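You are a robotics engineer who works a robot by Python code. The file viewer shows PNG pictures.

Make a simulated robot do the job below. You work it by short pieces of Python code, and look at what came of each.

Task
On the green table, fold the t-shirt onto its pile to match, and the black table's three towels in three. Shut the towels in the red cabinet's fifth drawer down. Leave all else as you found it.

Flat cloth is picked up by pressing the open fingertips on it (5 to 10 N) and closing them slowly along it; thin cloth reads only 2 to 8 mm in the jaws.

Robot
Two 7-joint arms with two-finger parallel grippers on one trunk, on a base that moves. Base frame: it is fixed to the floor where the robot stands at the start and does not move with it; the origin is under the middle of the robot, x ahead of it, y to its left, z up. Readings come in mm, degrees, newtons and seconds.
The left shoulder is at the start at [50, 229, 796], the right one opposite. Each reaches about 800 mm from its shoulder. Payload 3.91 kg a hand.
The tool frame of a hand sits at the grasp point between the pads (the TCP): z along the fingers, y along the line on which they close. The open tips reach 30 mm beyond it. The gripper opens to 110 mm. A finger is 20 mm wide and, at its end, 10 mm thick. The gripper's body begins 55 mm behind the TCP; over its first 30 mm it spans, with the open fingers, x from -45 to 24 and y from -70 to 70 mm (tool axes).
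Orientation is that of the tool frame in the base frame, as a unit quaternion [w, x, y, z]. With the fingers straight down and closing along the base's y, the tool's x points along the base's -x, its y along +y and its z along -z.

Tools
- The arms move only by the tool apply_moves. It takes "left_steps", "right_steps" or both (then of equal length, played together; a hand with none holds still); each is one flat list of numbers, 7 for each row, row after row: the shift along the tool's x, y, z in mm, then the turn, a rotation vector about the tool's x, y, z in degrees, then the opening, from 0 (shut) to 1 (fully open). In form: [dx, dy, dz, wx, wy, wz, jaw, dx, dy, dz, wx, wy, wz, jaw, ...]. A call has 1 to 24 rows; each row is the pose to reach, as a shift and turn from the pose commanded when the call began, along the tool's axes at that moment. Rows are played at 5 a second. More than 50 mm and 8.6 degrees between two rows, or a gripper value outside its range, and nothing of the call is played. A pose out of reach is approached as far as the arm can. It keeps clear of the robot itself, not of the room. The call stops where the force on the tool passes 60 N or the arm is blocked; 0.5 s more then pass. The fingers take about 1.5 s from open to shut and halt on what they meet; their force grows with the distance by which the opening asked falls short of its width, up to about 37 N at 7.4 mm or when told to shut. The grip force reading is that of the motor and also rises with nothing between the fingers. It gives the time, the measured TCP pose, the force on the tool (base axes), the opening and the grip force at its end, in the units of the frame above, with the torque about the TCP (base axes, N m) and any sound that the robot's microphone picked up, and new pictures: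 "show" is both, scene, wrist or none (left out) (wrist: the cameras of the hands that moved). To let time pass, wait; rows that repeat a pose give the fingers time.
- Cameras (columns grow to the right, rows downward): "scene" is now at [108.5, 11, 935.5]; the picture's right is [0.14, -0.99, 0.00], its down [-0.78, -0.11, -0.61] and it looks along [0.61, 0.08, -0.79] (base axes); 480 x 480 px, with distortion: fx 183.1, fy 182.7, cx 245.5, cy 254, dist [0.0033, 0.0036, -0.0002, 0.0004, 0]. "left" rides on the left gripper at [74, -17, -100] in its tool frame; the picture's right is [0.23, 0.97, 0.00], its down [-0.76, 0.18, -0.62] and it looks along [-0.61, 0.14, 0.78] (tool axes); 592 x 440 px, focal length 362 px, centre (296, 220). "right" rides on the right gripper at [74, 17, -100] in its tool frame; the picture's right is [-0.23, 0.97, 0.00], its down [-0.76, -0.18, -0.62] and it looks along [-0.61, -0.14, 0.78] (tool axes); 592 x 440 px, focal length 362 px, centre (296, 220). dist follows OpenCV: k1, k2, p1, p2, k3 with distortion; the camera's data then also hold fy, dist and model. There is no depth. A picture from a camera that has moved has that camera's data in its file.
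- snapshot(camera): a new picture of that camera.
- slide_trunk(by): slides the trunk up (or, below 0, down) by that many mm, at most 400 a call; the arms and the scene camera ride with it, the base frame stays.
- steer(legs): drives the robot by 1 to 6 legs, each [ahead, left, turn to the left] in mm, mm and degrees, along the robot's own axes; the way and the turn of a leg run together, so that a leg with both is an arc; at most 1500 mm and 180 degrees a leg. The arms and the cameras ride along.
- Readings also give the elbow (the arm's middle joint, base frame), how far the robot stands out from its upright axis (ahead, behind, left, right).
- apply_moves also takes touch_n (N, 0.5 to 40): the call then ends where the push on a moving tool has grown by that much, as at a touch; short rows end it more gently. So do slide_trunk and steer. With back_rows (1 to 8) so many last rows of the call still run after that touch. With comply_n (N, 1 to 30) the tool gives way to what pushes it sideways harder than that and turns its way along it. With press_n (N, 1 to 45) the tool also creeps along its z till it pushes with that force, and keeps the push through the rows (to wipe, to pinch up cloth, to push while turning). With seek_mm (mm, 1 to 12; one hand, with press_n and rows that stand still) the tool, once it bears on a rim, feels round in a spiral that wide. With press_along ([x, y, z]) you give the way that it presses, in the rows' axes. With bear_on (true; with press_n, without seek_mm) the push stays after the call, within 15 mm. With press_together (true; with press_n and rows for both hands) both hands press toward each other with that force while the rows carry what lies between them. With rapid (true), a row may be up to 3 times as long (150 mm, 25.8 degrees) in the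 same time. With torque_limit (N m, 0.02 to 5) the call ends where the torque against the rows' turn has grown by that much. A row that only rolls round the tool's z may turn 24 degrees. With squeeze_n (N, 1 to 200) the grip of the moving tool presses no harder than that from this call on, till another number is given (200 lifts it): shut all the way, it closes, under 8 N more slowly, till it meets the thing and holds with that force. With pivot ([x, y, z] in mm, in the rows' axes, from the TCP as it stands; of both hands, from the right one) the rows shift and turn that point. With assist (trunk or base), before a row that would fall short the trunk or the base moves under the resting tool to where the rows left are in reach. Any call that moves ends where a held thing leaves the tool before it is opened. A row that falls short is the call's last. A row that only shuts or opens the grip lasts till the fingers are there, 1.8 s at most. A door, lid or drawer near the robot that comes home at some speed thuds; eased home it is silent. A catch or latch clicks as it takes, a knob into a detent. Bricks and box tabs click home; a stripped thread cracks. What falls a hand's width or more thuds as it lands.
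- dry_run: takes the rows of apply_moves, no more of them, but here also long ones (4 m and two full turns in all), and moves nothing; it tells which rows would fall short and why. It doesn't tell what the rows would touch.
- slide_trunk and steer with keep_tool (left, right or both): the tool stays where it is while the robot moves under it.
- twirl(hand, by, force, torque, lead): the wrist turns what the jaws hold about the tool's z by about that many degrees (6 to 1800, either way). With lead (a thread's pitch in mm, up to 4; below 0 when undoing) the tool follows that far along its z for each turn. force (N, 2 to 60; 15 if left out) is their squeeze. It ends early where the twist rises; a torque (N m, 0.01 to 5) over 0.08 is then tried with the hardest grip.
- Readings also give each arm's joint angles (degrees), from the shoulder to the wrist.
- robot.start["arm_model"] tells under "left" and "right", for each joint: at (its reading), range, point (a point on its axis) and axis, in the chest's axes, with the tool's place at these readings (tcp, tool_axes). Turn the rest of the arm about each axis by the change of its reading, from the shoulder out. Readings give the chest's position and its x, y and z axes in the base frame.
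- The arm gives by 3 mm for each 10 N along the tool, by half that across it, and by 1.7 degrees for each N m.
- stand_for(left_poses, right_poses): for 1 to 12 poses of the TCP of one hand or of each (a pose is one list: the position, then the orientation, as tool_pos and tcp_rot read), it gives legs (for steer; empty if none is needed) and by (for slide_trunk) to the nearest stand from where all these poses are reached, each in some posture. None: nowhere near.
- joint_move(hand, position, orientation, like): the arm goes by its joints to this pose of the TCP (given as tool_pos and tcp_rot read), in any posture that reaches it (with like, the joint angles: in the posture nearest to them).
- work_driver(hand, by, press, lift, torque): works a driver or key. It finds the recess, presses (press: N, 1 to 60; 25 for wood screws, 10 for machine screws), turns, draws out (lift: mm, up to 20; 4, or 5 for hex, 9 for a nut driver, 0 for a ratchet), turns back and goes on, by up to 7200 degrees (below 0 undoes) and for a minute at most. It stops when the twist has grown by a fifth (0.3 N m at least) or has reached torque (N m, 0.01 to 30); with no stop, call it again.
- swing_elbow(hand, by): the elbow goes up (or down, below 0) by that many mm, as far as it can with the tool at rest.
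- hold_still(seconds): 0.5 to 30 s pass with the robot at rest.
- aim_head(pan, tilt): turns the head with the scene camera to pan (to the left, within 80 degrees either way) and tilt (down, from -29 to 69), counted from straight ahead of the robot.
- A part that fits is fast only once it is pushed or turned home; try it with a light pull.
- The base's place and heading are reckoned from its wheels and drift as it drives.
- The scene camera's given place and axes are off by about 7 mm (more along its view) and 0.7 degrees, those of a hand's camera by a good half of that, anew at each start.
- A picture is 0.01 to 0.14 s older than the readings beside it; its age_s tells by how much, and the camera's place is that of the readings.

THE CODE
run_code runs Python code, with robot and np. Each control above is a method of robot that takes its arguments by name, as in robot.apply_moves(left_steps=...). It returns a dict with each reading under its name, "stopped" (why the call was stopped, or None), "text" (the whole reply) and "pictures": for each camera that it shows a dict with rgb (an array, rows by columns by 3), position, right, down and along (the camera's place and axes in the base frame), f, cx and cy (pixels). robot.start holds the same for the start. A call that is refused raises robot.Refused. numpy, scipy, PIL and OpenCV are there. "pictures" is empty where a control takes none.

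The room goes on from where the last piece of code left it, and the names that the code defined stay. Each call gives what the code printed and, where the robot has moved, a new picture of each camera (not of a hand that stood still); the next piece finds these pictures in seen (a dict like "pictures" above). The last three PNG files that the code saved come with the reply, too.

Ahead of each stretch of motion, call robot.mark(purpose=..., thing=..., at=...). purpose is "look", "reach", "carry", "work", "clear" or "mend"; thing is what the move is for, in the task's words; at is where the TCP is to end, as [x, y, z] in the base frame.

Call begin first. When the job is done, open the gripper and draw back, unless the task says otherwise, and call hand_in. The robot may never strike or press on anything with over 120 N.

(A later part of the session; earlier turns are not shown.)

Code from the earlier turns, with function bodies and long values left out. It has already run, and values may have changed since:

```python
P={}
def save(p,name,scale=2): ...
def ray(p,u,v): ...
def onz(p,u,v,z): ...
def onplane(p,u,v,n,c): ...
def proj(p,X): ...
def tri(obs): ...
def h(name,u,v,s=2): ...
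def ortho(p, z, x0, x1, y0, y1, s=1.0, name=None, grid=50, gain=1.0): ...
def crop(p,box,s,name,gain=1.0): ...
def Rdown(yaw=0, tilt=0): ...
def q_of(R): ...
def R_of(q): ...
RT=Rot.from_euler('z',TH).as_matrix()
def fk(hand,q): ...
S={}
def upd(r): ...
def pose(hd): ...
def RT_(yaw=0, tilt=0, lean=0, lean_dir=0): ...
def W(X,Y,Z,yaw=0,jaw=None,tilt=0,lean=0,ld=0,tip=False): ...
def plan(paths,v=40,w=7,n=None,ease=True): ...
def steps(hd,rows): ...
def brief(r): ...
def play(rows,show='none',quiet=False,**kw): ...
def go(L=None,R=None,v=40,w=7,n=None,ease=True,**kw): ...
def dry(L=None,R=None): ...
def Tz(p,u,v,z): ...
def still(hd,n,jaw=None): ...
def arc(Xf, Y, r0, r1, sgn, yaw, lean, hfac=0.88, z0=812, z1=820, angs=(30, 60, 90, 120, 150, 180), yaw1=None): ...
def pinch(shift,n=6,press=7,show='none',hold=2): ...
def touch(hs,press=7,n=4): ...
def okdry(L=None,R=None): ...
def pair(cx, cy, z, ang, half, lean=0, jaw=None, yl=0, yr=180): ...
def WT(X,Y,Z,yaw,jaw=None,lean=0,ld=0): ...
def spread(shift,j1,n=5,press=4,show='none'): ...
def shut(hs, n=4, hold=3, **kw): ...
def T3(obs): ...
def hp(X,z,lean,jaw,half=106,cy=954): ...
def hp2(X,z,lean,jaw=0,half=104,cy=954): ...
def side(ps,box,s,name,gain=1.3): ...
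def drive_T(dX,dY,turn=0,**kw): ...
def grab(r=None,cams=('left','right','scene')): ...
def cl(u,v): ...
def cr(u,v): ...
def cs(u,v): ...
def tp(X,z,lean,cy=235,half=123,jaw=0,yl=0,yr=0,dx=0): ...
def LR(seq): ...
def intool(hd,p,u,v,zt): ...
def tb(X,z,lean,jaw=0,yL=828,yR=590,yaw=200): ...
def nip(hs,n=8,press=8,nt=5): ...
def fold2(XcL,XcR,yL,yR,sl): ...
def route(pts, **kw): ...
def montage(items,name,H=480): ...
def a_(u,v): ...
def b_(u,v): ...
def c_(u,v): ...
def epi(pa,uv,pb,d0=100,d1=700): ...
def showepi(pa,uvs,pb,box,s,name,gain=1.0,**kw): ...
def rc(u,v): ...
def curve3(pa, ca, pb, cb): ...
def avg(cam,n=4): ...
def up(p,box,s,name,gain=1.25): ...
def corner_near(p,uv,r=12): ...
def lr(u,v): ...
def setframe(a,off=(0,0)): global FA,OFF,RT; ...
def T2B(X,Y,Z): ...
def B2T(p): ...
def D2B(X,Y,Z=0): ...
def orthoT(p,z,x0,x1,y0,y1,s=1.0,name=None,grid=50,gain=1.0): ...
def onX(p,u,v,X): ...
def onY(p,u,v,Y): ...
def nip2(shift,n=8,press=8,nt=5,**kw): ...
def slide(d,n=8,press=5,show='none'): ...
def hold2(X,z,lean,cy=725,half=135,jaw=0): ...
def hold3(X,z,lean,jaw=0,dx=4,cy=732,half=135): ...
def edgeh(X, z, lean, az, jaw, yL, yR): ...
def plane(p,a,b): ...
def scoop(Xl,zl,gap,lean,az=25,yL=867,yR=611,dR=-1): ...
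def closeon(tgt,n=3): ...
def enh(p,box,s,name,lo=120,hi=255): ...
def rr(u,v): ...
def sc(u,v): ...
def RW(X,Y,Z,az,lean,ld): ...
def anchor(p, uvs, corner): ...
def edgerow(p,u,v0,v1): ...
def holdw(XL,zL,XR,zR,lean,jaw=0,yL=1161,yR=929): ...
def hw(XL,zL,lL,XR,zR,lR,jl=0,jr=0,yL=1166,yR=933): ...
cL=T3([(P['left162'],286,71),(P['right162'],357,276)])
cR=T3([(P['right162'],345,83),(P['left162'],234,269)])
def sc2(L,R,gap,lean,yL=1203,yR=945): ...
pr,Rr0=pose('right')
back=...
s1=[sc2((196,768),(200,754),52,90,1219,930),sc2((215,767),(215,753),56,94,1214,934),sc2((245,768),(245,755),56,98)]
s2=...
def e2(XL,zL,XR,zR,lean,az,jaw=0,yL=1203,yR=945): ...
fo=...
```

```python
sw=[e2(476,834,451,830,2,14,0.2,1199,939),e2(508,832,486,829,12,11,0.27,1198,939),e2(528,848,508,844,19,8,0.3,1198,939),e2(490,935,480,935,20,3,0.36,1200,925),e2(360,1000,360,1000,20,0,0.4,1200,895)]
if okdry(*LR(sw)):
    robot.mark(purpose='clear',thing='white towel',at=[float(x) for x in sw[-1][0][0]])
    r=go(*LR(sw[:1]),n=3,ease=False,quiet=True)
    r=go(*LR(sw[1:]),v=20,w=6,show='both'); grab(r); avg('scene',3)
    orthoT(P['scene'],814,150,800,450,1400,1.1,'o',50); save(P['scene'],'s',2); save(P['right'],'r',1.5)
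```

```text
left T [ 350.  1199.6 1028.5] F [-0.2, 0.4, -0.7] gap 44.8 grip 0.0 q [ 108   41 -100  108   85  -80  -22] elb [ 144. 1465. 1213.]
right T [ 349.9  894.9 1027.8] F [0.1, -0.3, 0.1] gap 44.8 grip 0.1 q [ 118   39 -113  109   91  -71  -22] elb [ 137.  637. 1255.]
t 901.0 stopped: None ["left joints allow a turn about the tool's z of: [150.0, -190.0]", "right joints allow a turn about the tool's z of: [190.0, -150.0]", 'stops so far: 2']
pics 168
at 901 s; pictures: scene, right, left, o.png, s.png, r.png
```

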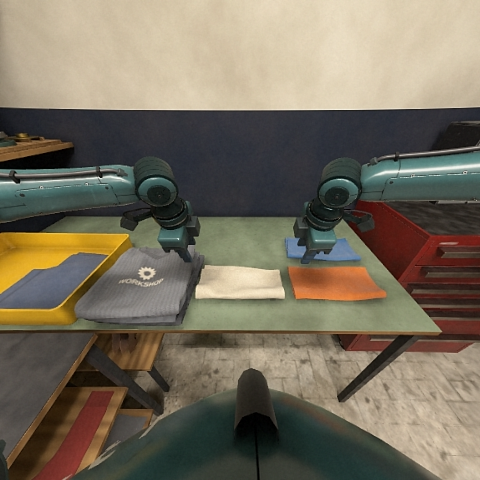

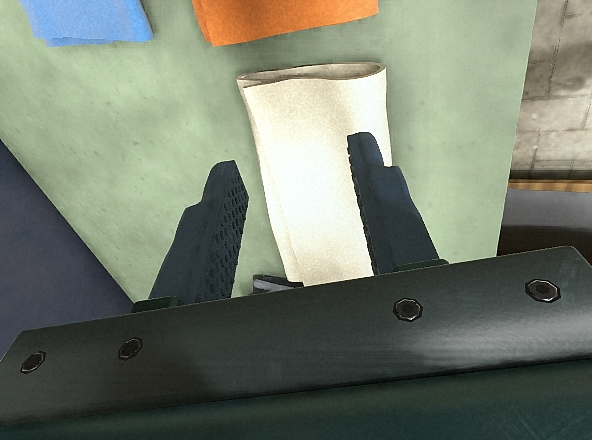

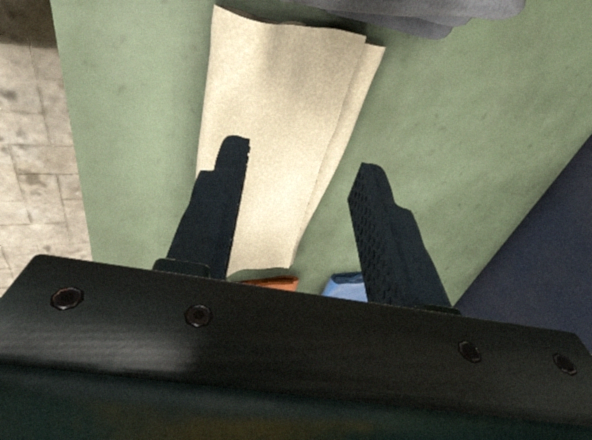

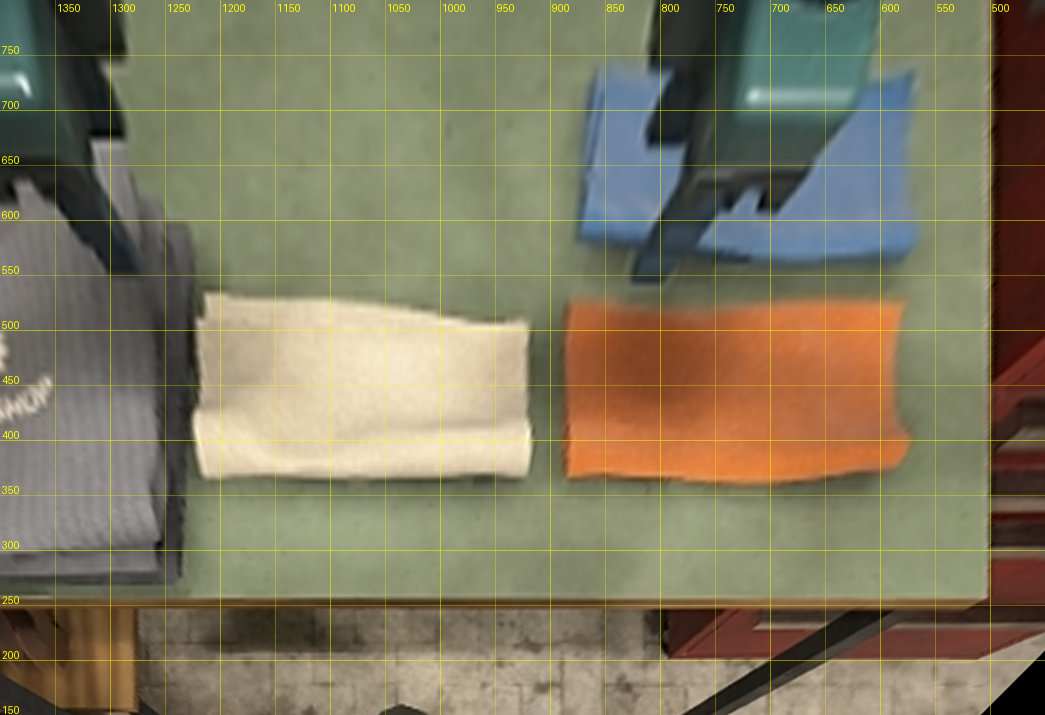

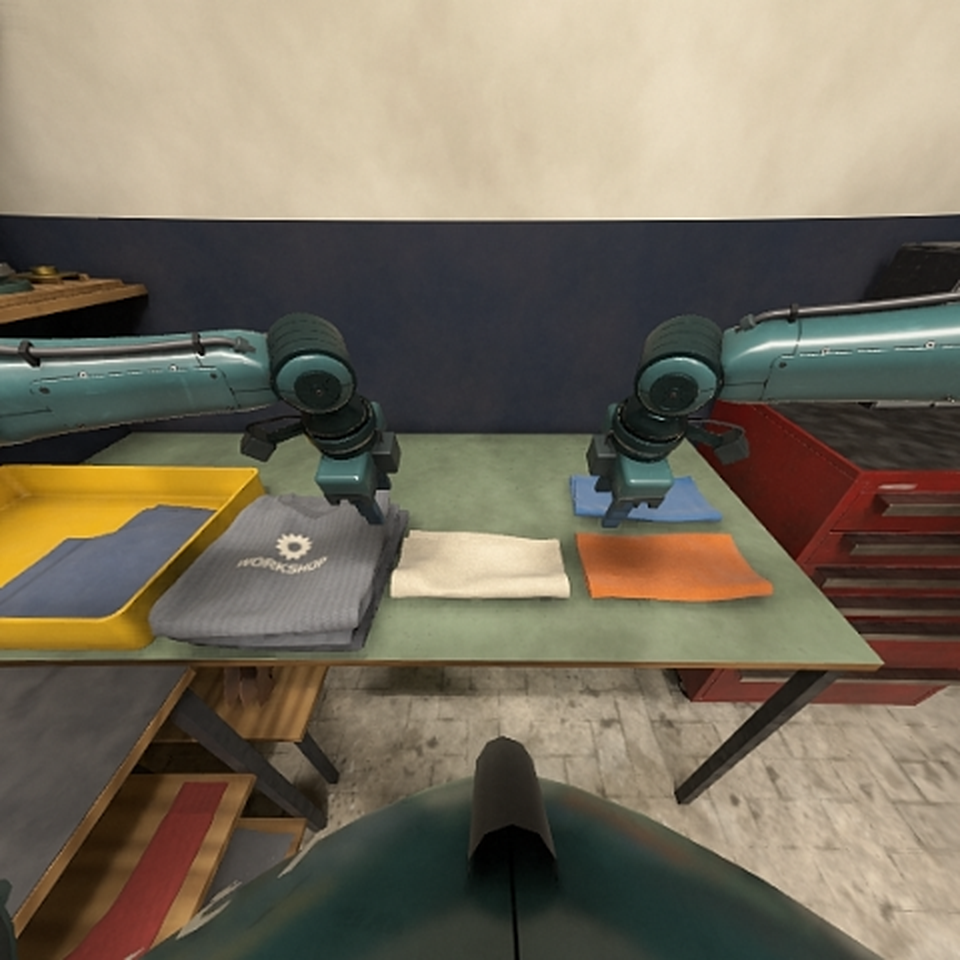

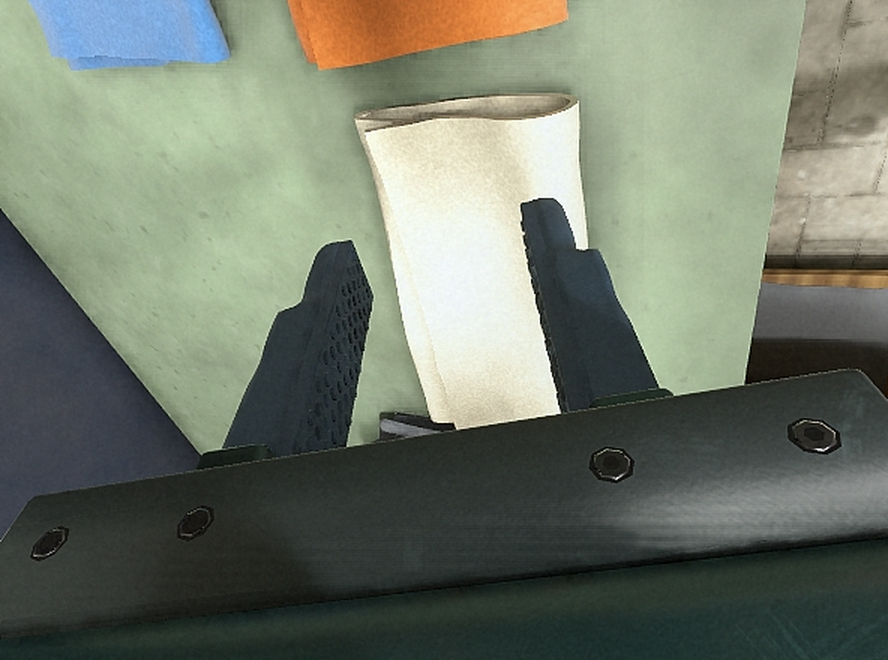

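```python
robot.mark(purpose='reach',thing="red cabinet's fifth drawer",at=[float(x) for x in T2B(280,-30,1028)])
r=route([(-215,125,0)])
grab(r); avg('scene',4); save(P['scene'],'s',2); crop(P['scene'],(140,220,370,370),4.5,'c',1.3)
```

```text
left T [ 279.   276.6 1028.3] F [-0.4, 0.8, -0.6] gap 44.8 grip 0.0 q [ 108   41 -100  108   85  -80  -22] elb [  79.  546. 1213.]
right T [ 273.3  -28.2 1028.3] F [0.2, -0.2, 0.1] gap 44.8 grip 0.1 q [ 118   39 -113  109   91  -71  -22] elb [  55. -282. 1255.]
t 909.5 stopped: None ['stops so far: 2']
base [-215.9  135.9 1141.2] heading -0.6280044623445757 [540.0, 300.0, 480.0, 480.0]
pics 169
at 909 s; pictures: scene, right, left, s.png, c.png
```

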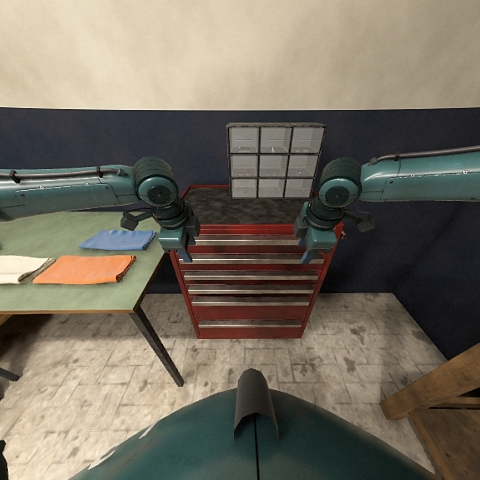

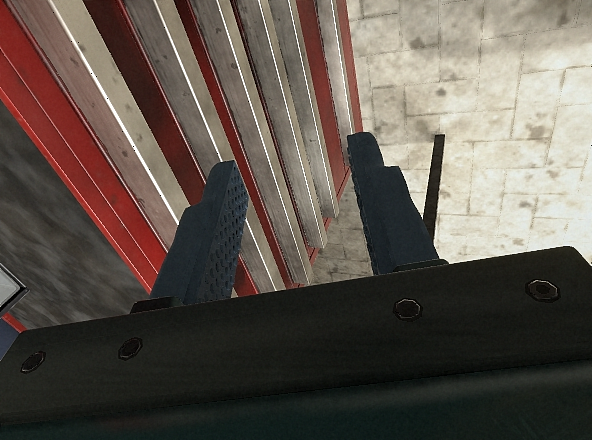

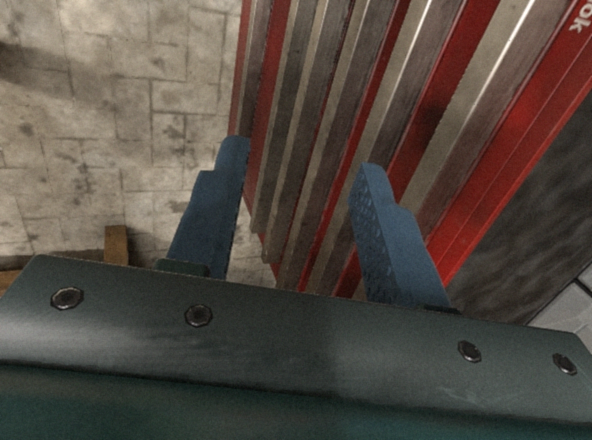

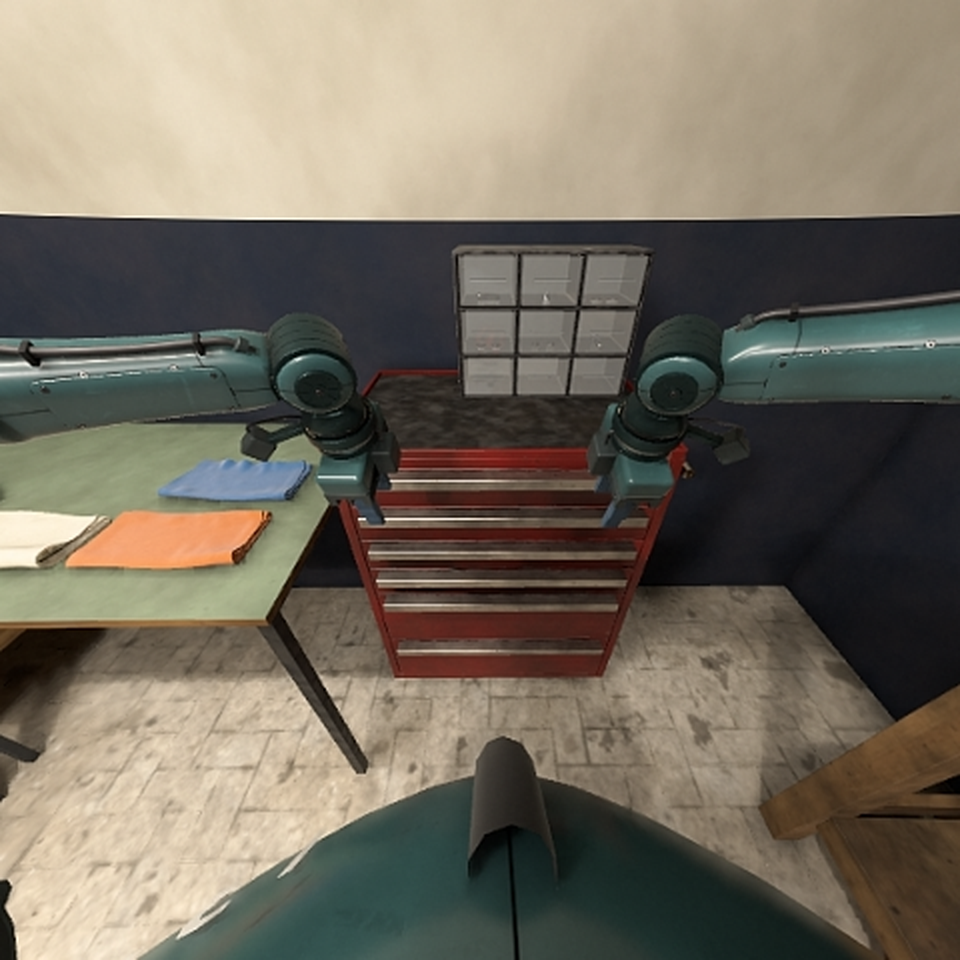

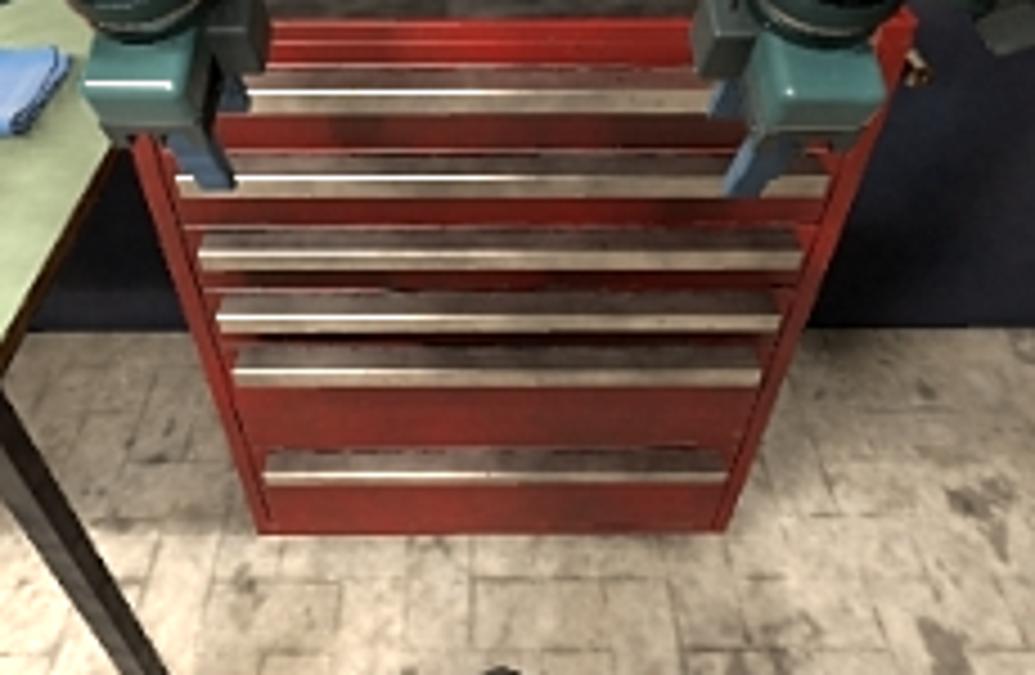

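```python
avg('right',2); avg('left',3)
def line2(obs):
    A=np.zeros((2,2)); b=np.zeros(2)
    for p,u,v in obs:
        o,w=ray(p,u,v); o=B2T(o)[[0,2]]; w=(RT.T@w)[[0,2]]; w/=np.linalg.norm(w); M=np.eye(2)-np.outer(w,w); A+=M; b+=M@o
    return np.linalg.solve(A,b).round()
row=P['right']['rgb'][120].astype(float).sum(1); print([(u,int(row[u])) for u in range(80,360) if row[u]>600 and row[u]>=row[u-1] and row[u]>=row[u+1]])
col=P['scene']['rgb'][:,215:235].astype(float).mean((1,2)); print([(v,int(col[v])) for v in range(225,345) if col[v]>130 and col[v]>=col[v-1] and col[v]>=col[v+1]])
print('bench',Tz(P['scene'],385,415,0),Tz(P['scene'],380,402,0),'table leg',Tz(P['scene'],181,385,0),'table corner',Tz(P['scene'],135,310,810))
crop(P['right'],(200,100,400,300),5,'r',1.1); crop(P['scene'],(310,205,370,255),14,'k',1.5); crop(P['left162'],(0,40,340,300),3,'l',2.0)
```

```text
[(118, 764), (120, 765), (175, 658), (204, 764), (255, 765), (290, 763), (314, 763), (349, 751)]
[(240, 215), (259, 240), (276, 167), (290, 204), (302, 169), (325, 197), (339, 134), (344, 149)]
bench [ 145.4 -624.8    0. ] [ 200.4 -631.6    0. ] table leg [294.5 513.1   0. ] table corner [255.3 471.3 810. ]
at 909 s; pictures: r.png, k.png, l.png
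```

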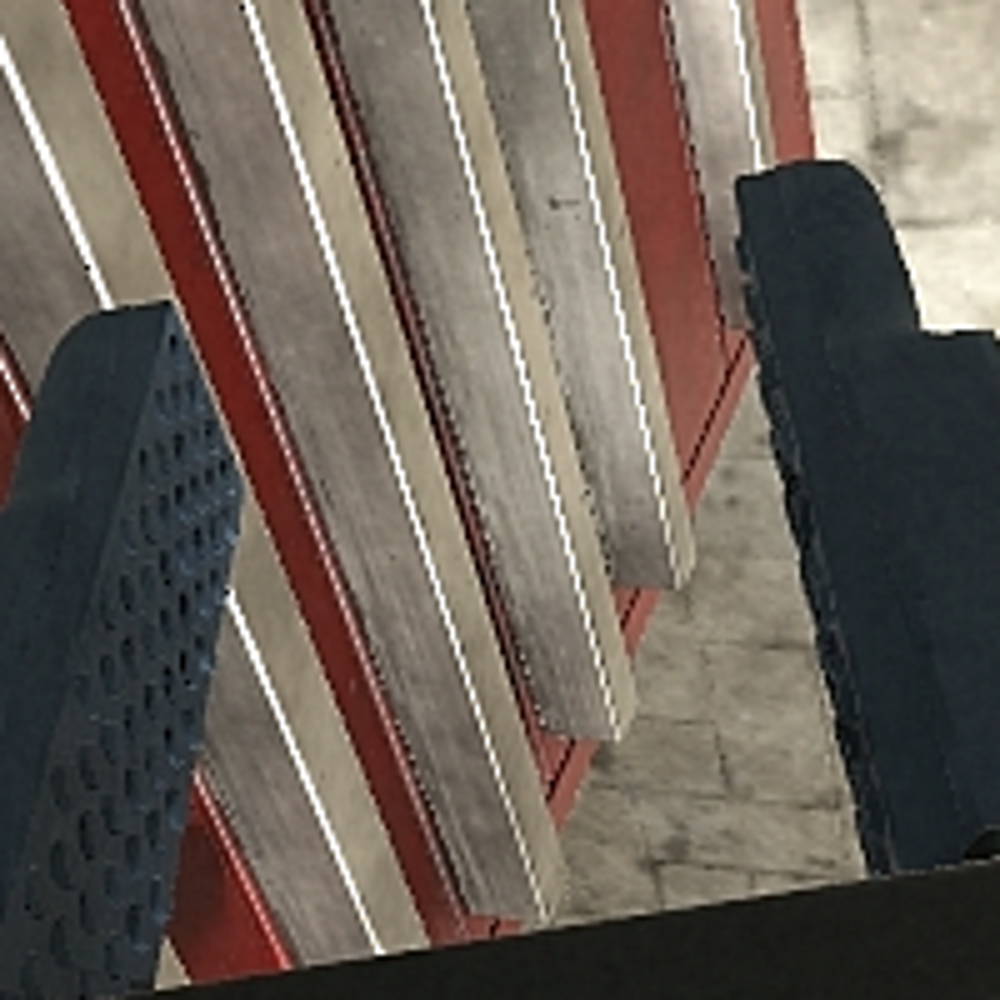

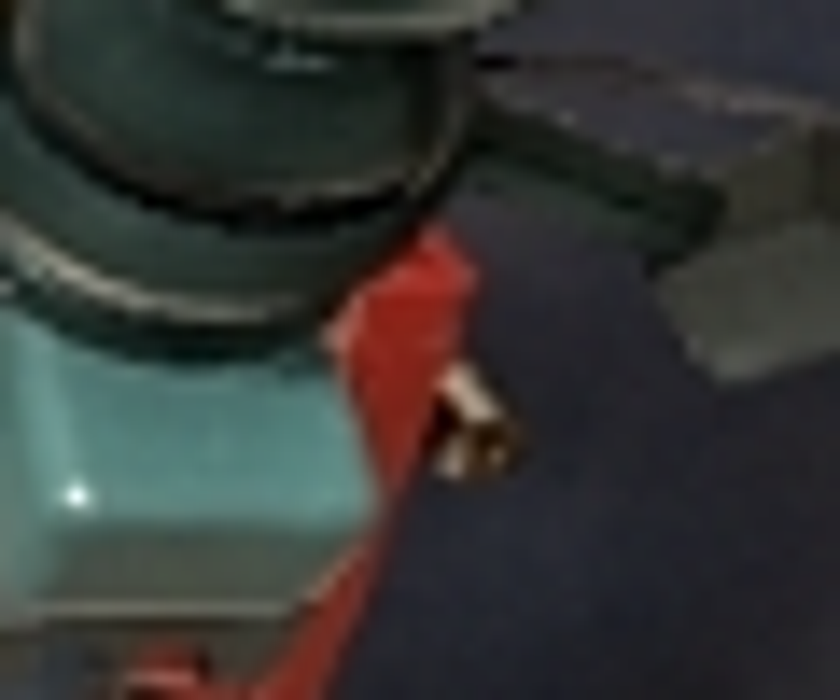

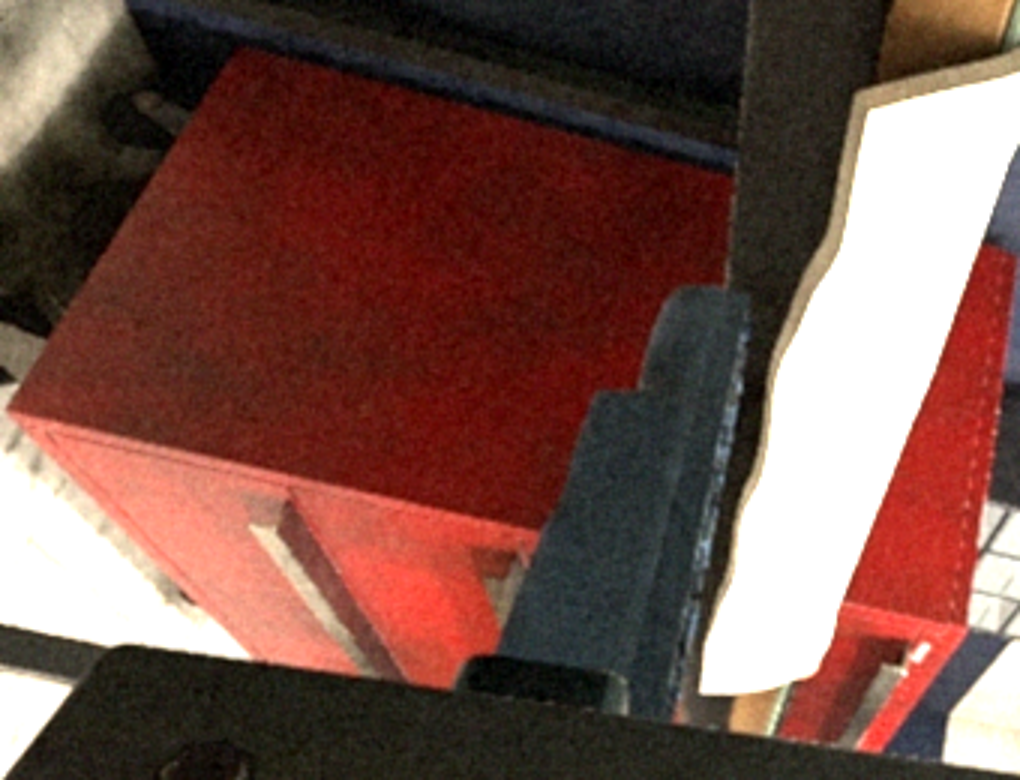

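```python
for i,(u,v) in enumerate(zip([119,204,255,290,314,349],[240,259,276,290,302,325])):
    print(i+1,line2([(P['right'],u,120),(P['scene'],225,v+0.3+3)]),line2([(P['right'],u,120),(P['scene'],225,v+0.3)]))
print('5 ends',T3([(P['right'],200+680/5,100+588/5),(P['scene'],140+235/4.5,220+371/4.5+3)]))
print(onX(P['scene'],140+757/4.5,220+371/4.5+3,520),onX(P['scene'],140+235/4.5,220+385/4.5+3,520))
print('root',Tz(P['right'],200+612/5,100+585/5,555))
for uv in [(258,533),(727,532)]: print('bottom',onX(P['scene'],140+uv[0]/4.5,220+uv[1]/4.5+3,555))
print(S['chest position'],{k:S[k] for k in S if 'trunk' in k})
```

```text
1 [480. 905.] [384. 983.]
2 [465. 823.] [423. 874.]
3 [472. 719.] [440. 769.]
4 [465. 633.] [439. 684.]
5 [464. 544.] [441. 598.]
6 [470. 322.] [449. 389.]
5 ends (array([462., 384., 550.]), [0.9, 0.9])
[ 520. -222.  458.] [520. 416. 442.]
root [491.3 380.7 555. ]
bottom [555. 465.   3.]
bottom [ 555. -284.  -14.]
[-240.9, 164.3, 1141.2] {'trunk travel left (down, up)': [-361.0, 142.0]}
at 909 s; pictures: none, as the robot has not moved
```

```python
robot.mark(purpose='reach',thing="red cabinet's fifth drawer handle",at=[float(x) for x in WT(480,60,540,90,0.55,lean=90)[0]])
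r=upd(robot.slide_trunk(by=-280)); brief(r); print(S['stands out'])
grab(); avg('scene',3)
Rr=[WT(330,10,640,90,0.5,lean=55),WT(385,60,545,90,0.55,lean=88)]
if okdry(R=Rr+[WT(485,60,540,90,0.55,lean=88)]):
    r=go(R=Rr,v=26,w=7,show='both'); grab(r); avg('scene',3)
    save(P['scene'],'s',2); save(P['right'],'r',1.6); save(P['left'],'l',1.6)
```

```text
left T [279.1 276.4 749.4] F [-0.5, 0.5, -0.6] gap 44.8 grip 0.1 q [107  41 -99 108  85 -80 -22] elb [ 79. 546. 933.]
right T [273.5 -28.4 748.5] F [-0.1, -0.3, 0.3] gap 44.8 grip 0.1 q [ 118   39 -113  109   91  -71  -22] elb [  55. -282.  975.]
t 913.5 stopped: None ['stops so far: 2']
[540.0, 300.0, 480.0, 480.0]
pics 170
left T [279.1 276.3 748.9] F [-0.2, 0.6, -0.7] gap 44.8 grip 0.0 q [107  41 -99 108  85 -80 -22] elb [ 79. 546. 932.]
right T [355.1  59.7 545.5] F [0.0, -0.2, 0.1] gap 59.3 grip 0.1 q [  71   14 -125   84  -22  -83   40] elb [ 116. -161.  751.]
t 916.9 stopped: None ["right joints allow a turn about the tool's z of: [170.0, -230.0]", 'stops so far: 2']
pics 171
at 917 s; pictures: scene, right, left, s.png, r.png, l.png
```

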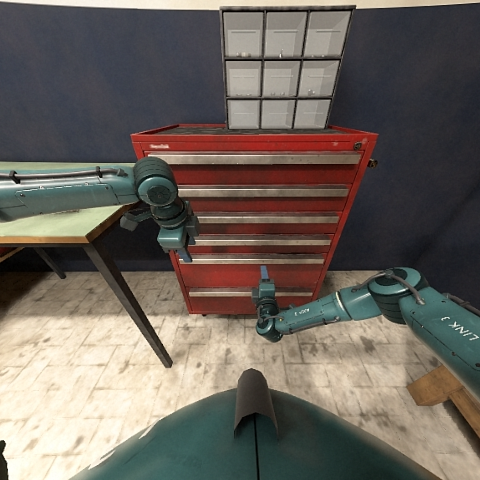

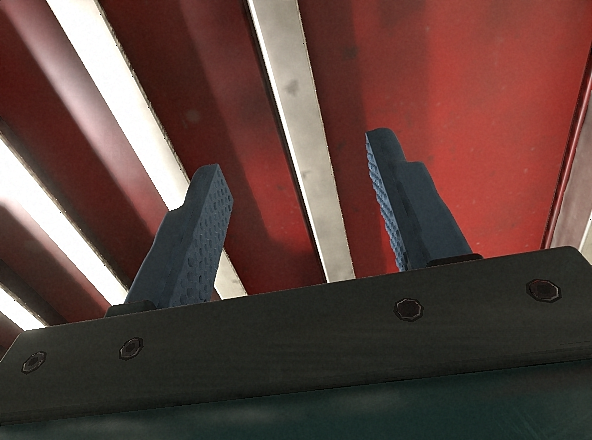

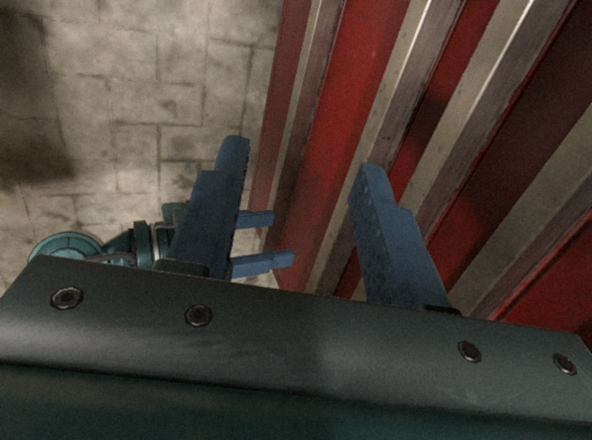

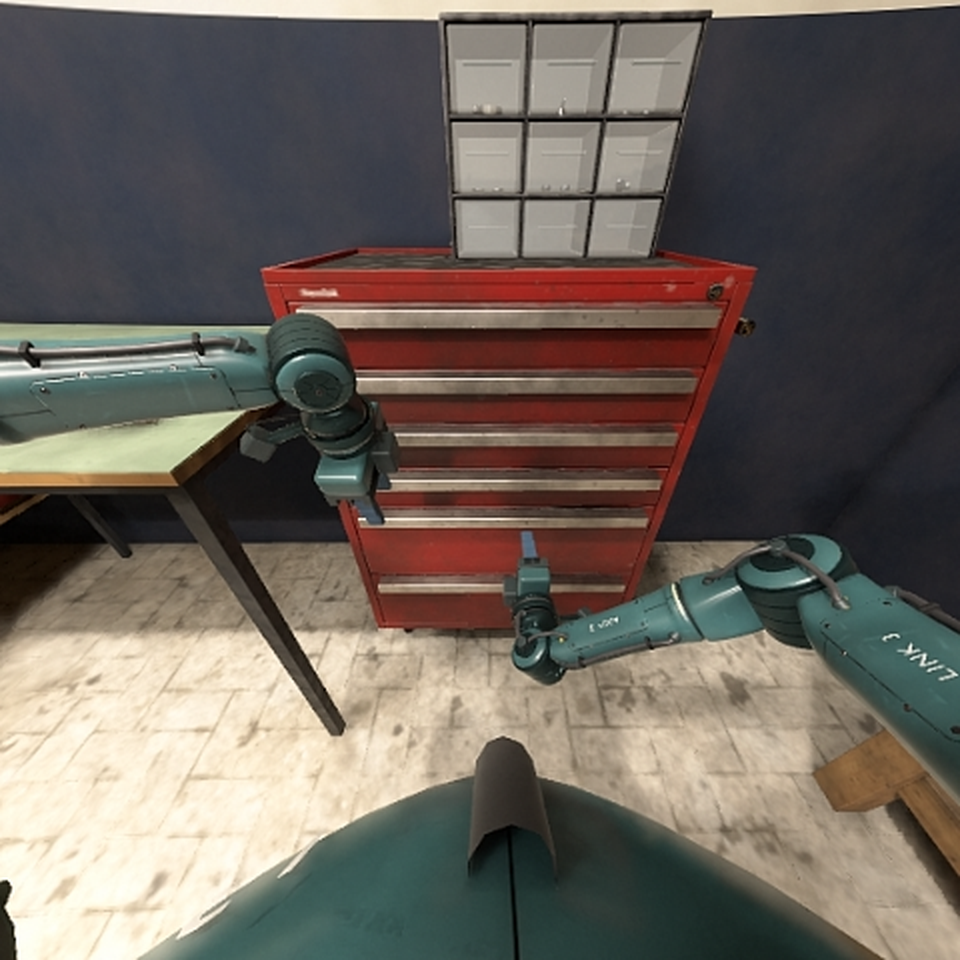

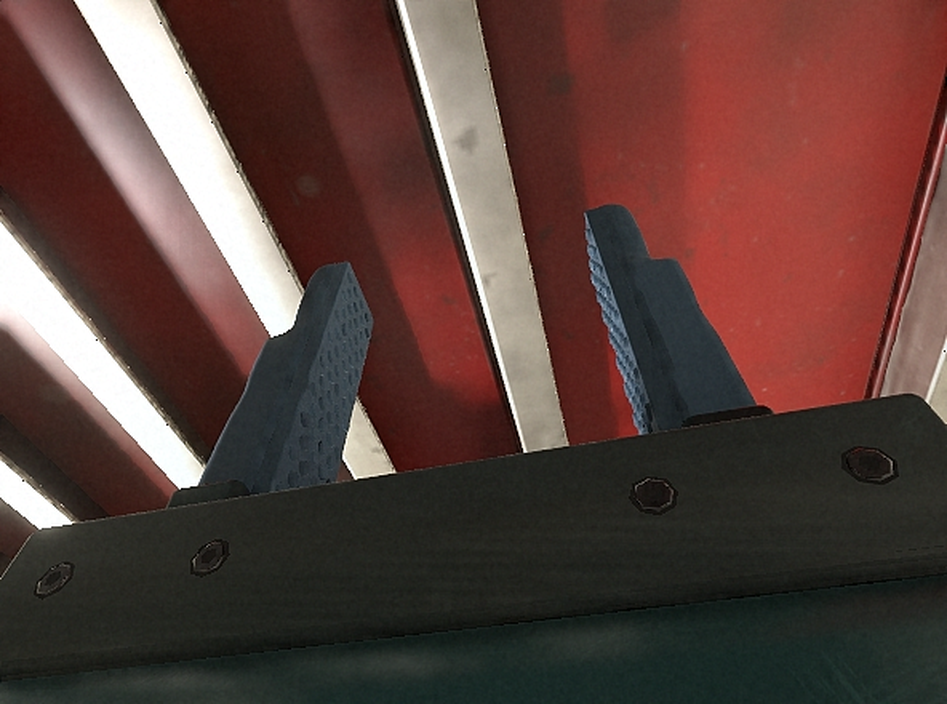

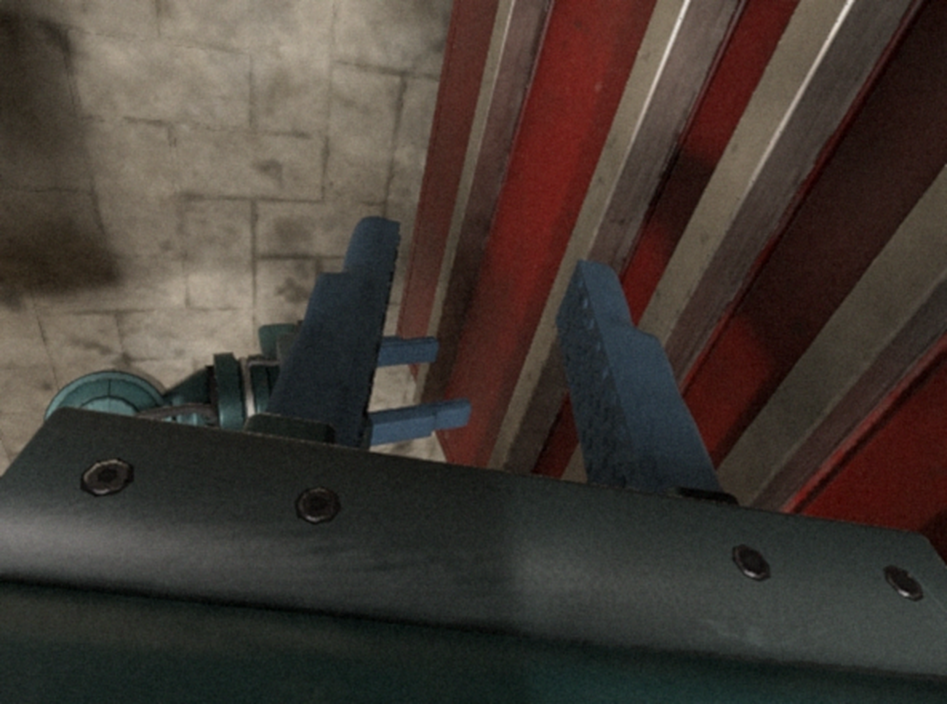

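```python
grab()
from PIL import Image
Image.fromarray(P['scene']['rgb']).resize((960,960),Image.LANCZOS).save('s.png')
Image.fromarray(P['right']['rgb']).resize((1184,880),Image.LANCZOS).save('r.png')
Image.fromarray(P['left']['rgb']).resize((1184,880),Image.LANCZOS).save('l.png')
```

```text
pics 172
at 917 s; pictures: s.png, r.png, l.png
```

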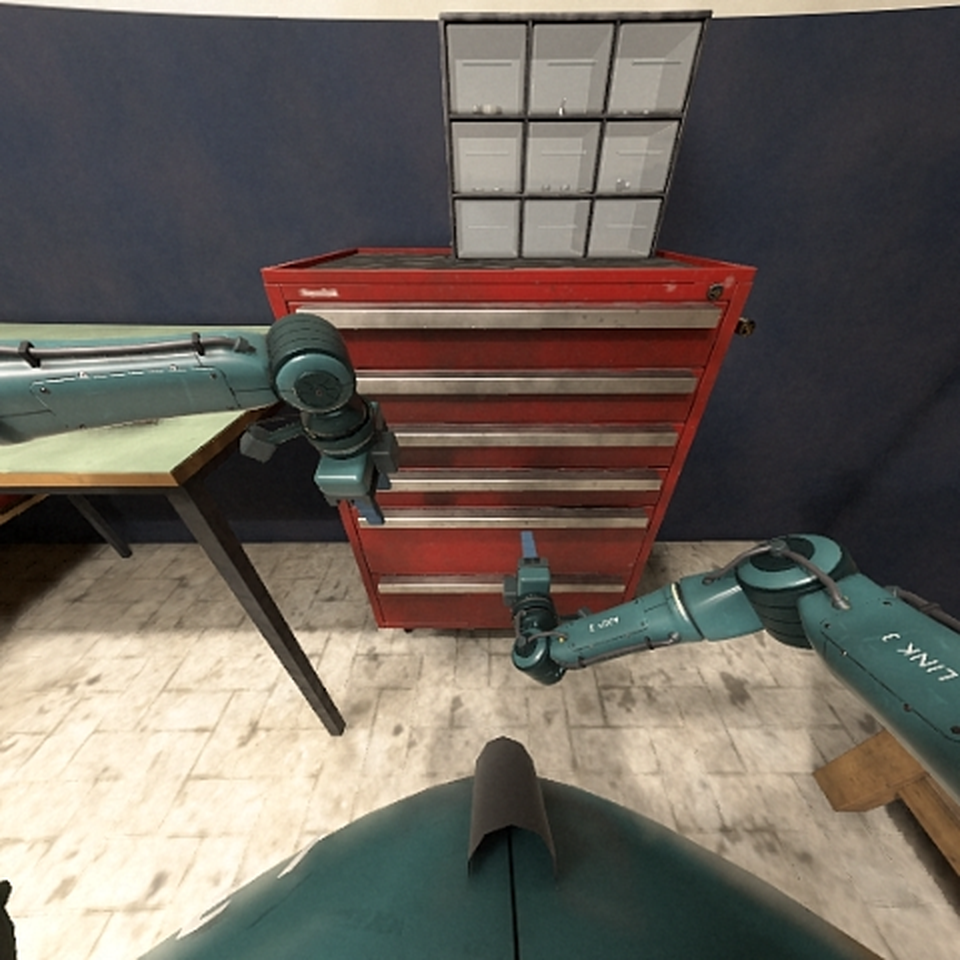

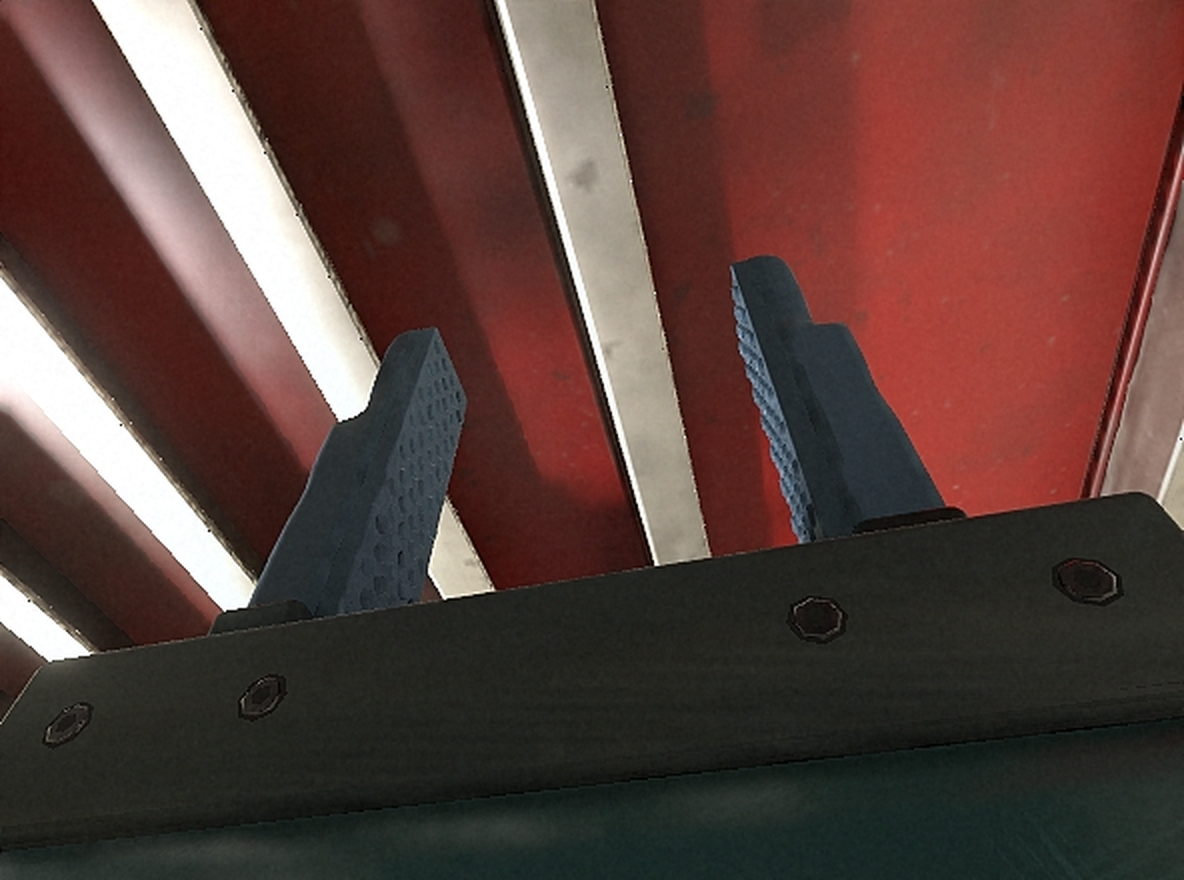

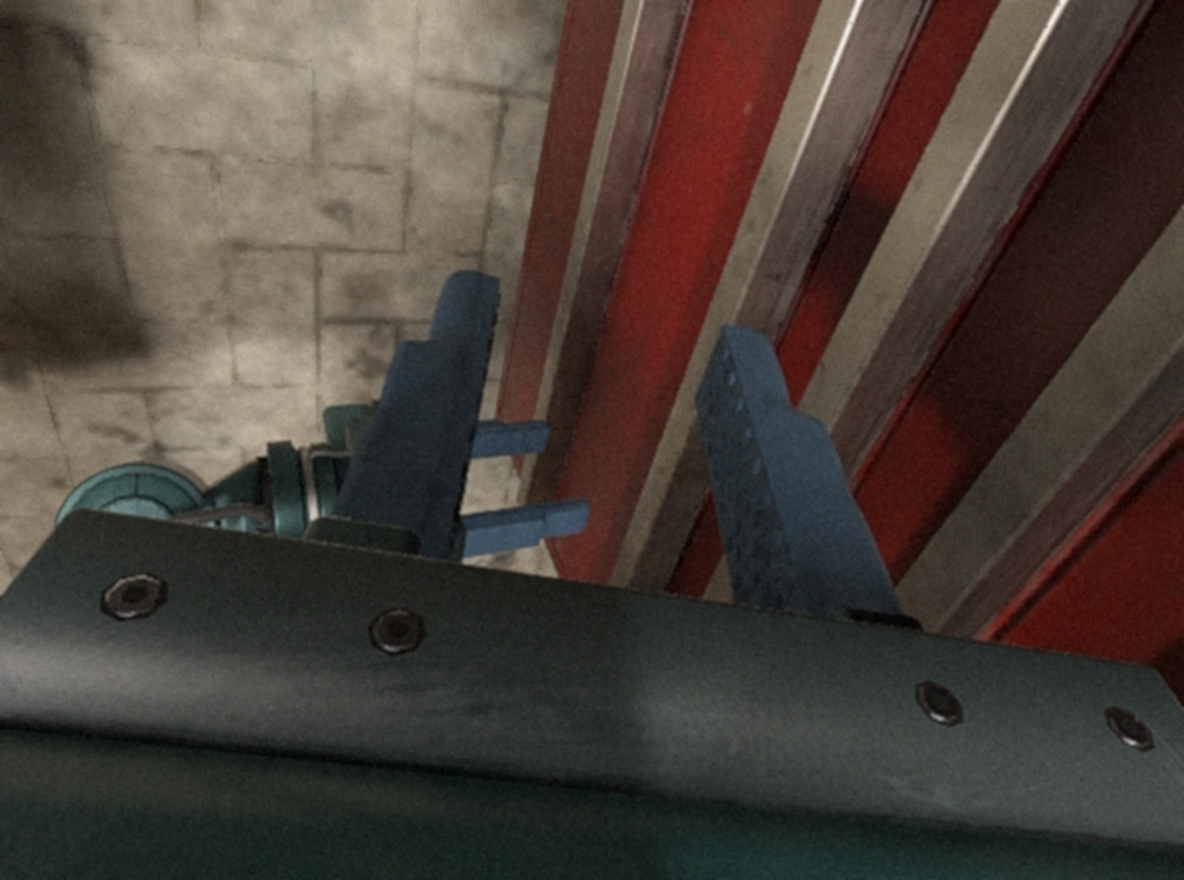

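```python
pr,pl=P['right'],P['left']
print('top front',line2([(pr,541/2,150/2),(pl,822/2,85/2)]))
print('lip bottom',line2([(pr,624/2,150/2),(pl,790/2,85/2)]))
print('top back',line2([(pr,533/2,150/2),(pl,883/2,85/2)]))
for u in (541,624): print(onX(pr,u/2,75,462))
# direction of handle
print(onX(pr,499/2,0,462),onX(pr,650/2,550/2,462), onX(pr,597/2,0,462),onX(pr,708/2,550/2,462))
print(Tz(pl,857/2,0,555),Tz(pl,770/2,240/2,555))
crop(pr,(220,0,380,140),6,'a'); crop(pl,(360,0,500,140),6,'b',1.4)
brief(dict(S,text='',stopped=None))
```

```text
top front [456. 550.]
lip bottom [455. 528.]
top back [484. 555.]
[462.  43. 551.]
[462.  49. 528.]
[462.   6. 551.] [462. 209. 550.] [462.  12. 528.] [462. 215. 526.]
[453.2 328.5 555. ] [455.8 223.8 555. ]
left T [279.1 276.3 748.9] F [-0.2, 0.6, -0.7] gap 44.8 grip 0.0 q [107  41 -99 108  85 -80 -22] elb [ 79. 546. 932.]
right T [355.1  59.7 545.5] F [0.0, -0.2, 0.1] gap 59.3 grip 0.1 q [  71   14 -125   84  -22  -83   40] elb [ 116. -161.  751.]
t 916.9 stopped: None ['']
at 917 s; pictures: a.png, b.png
```

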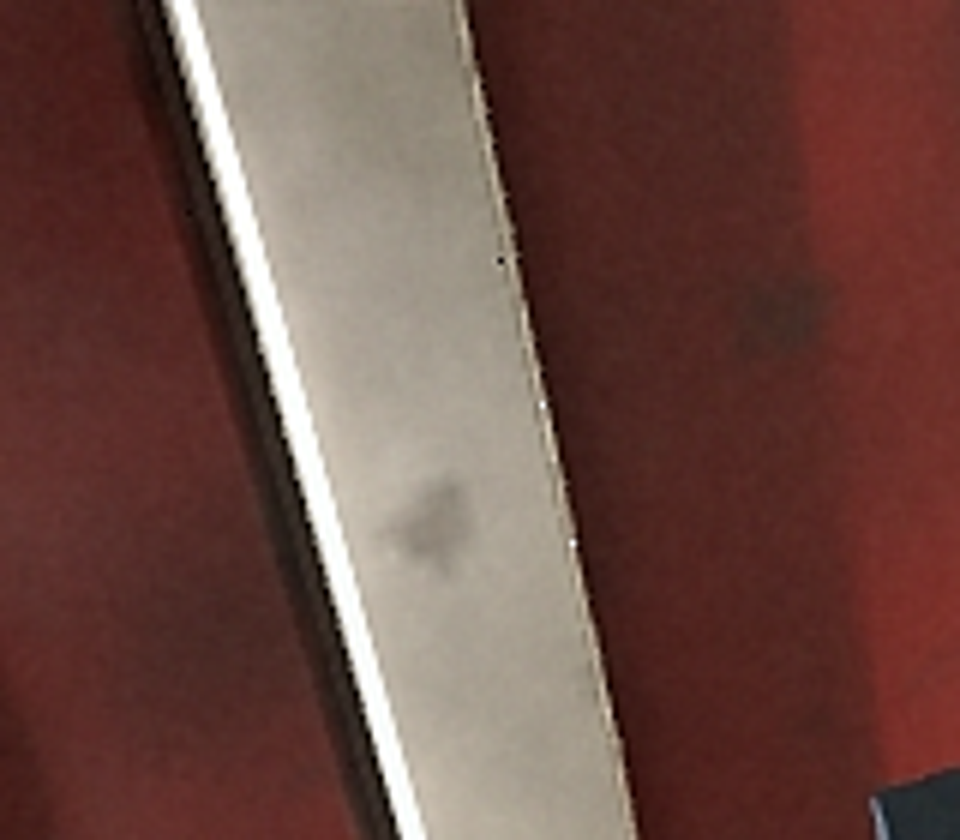

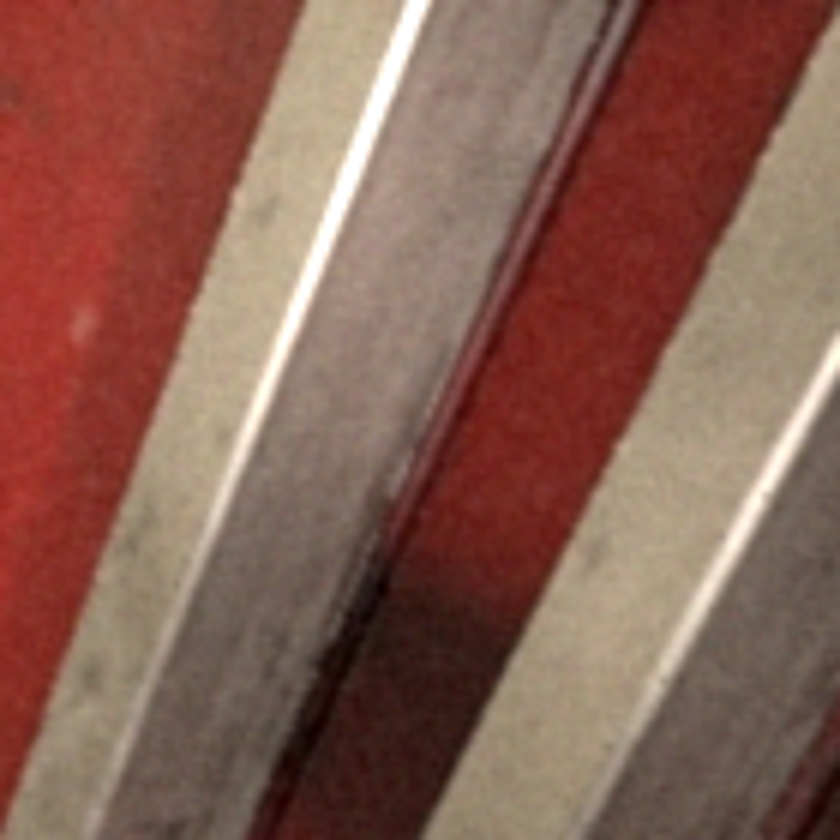

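```python
tg=WT(478,66,540,90,0.45,lean=90)
print(okdry(R=[tg]))
robot.mark(purpose='reach',thing="red cabinet's fifth drawer handle",at=[float(x) for x in tg[0]])
r=go(R=[WT(440,63,540,90,0.5,lean=90)],v=30)
r=go(R=[tg],v=15,touch_n=8,ease=False)
grab(); save(P['right'],'r'); save(P['left'],'l')
```

```text
True
left T [279.1 276.3 749. ] F [-0.1, 0.9, -0.6] gap 44.8 grip 0.1 q [107  41 -99 108  85 -80 -22] elb [ 79. 546. 932.]
right T [410.3  63.  539.8] F [-0.2, -0.3, -0.2] gap 55.5 grip 0.0 q [  69   10 -124   68  -25  -73   44] elb [ 115. -137.  739.]
t 918.2 stopped: None ["right joints allow a turn about the tool's z of: [150.0, -230.0]", 'stops so far: 2']
left T [279.1 276.3 749. ] F [-0.2, 0.7, -0.8] gap 44.8 grip 0.1 q [107  41 -99 108  85 -80 -22] elb [ 79. 546. 932.]
right T [448.3  66.2 541. ] F [-0.2, -0.3, -0.2] gap 49.4 grip 0.1 q [  68    5 -124   56  -23  -66   46] elb [ 116. -112.  737.]
t 920.1 stopped: None ["right joints allow a turn about the tool's z of: [140.0, -230.0]", 'stops so far: 2']
pics 173
at 920 s; pictures: scene, right, r.png, l.png
```

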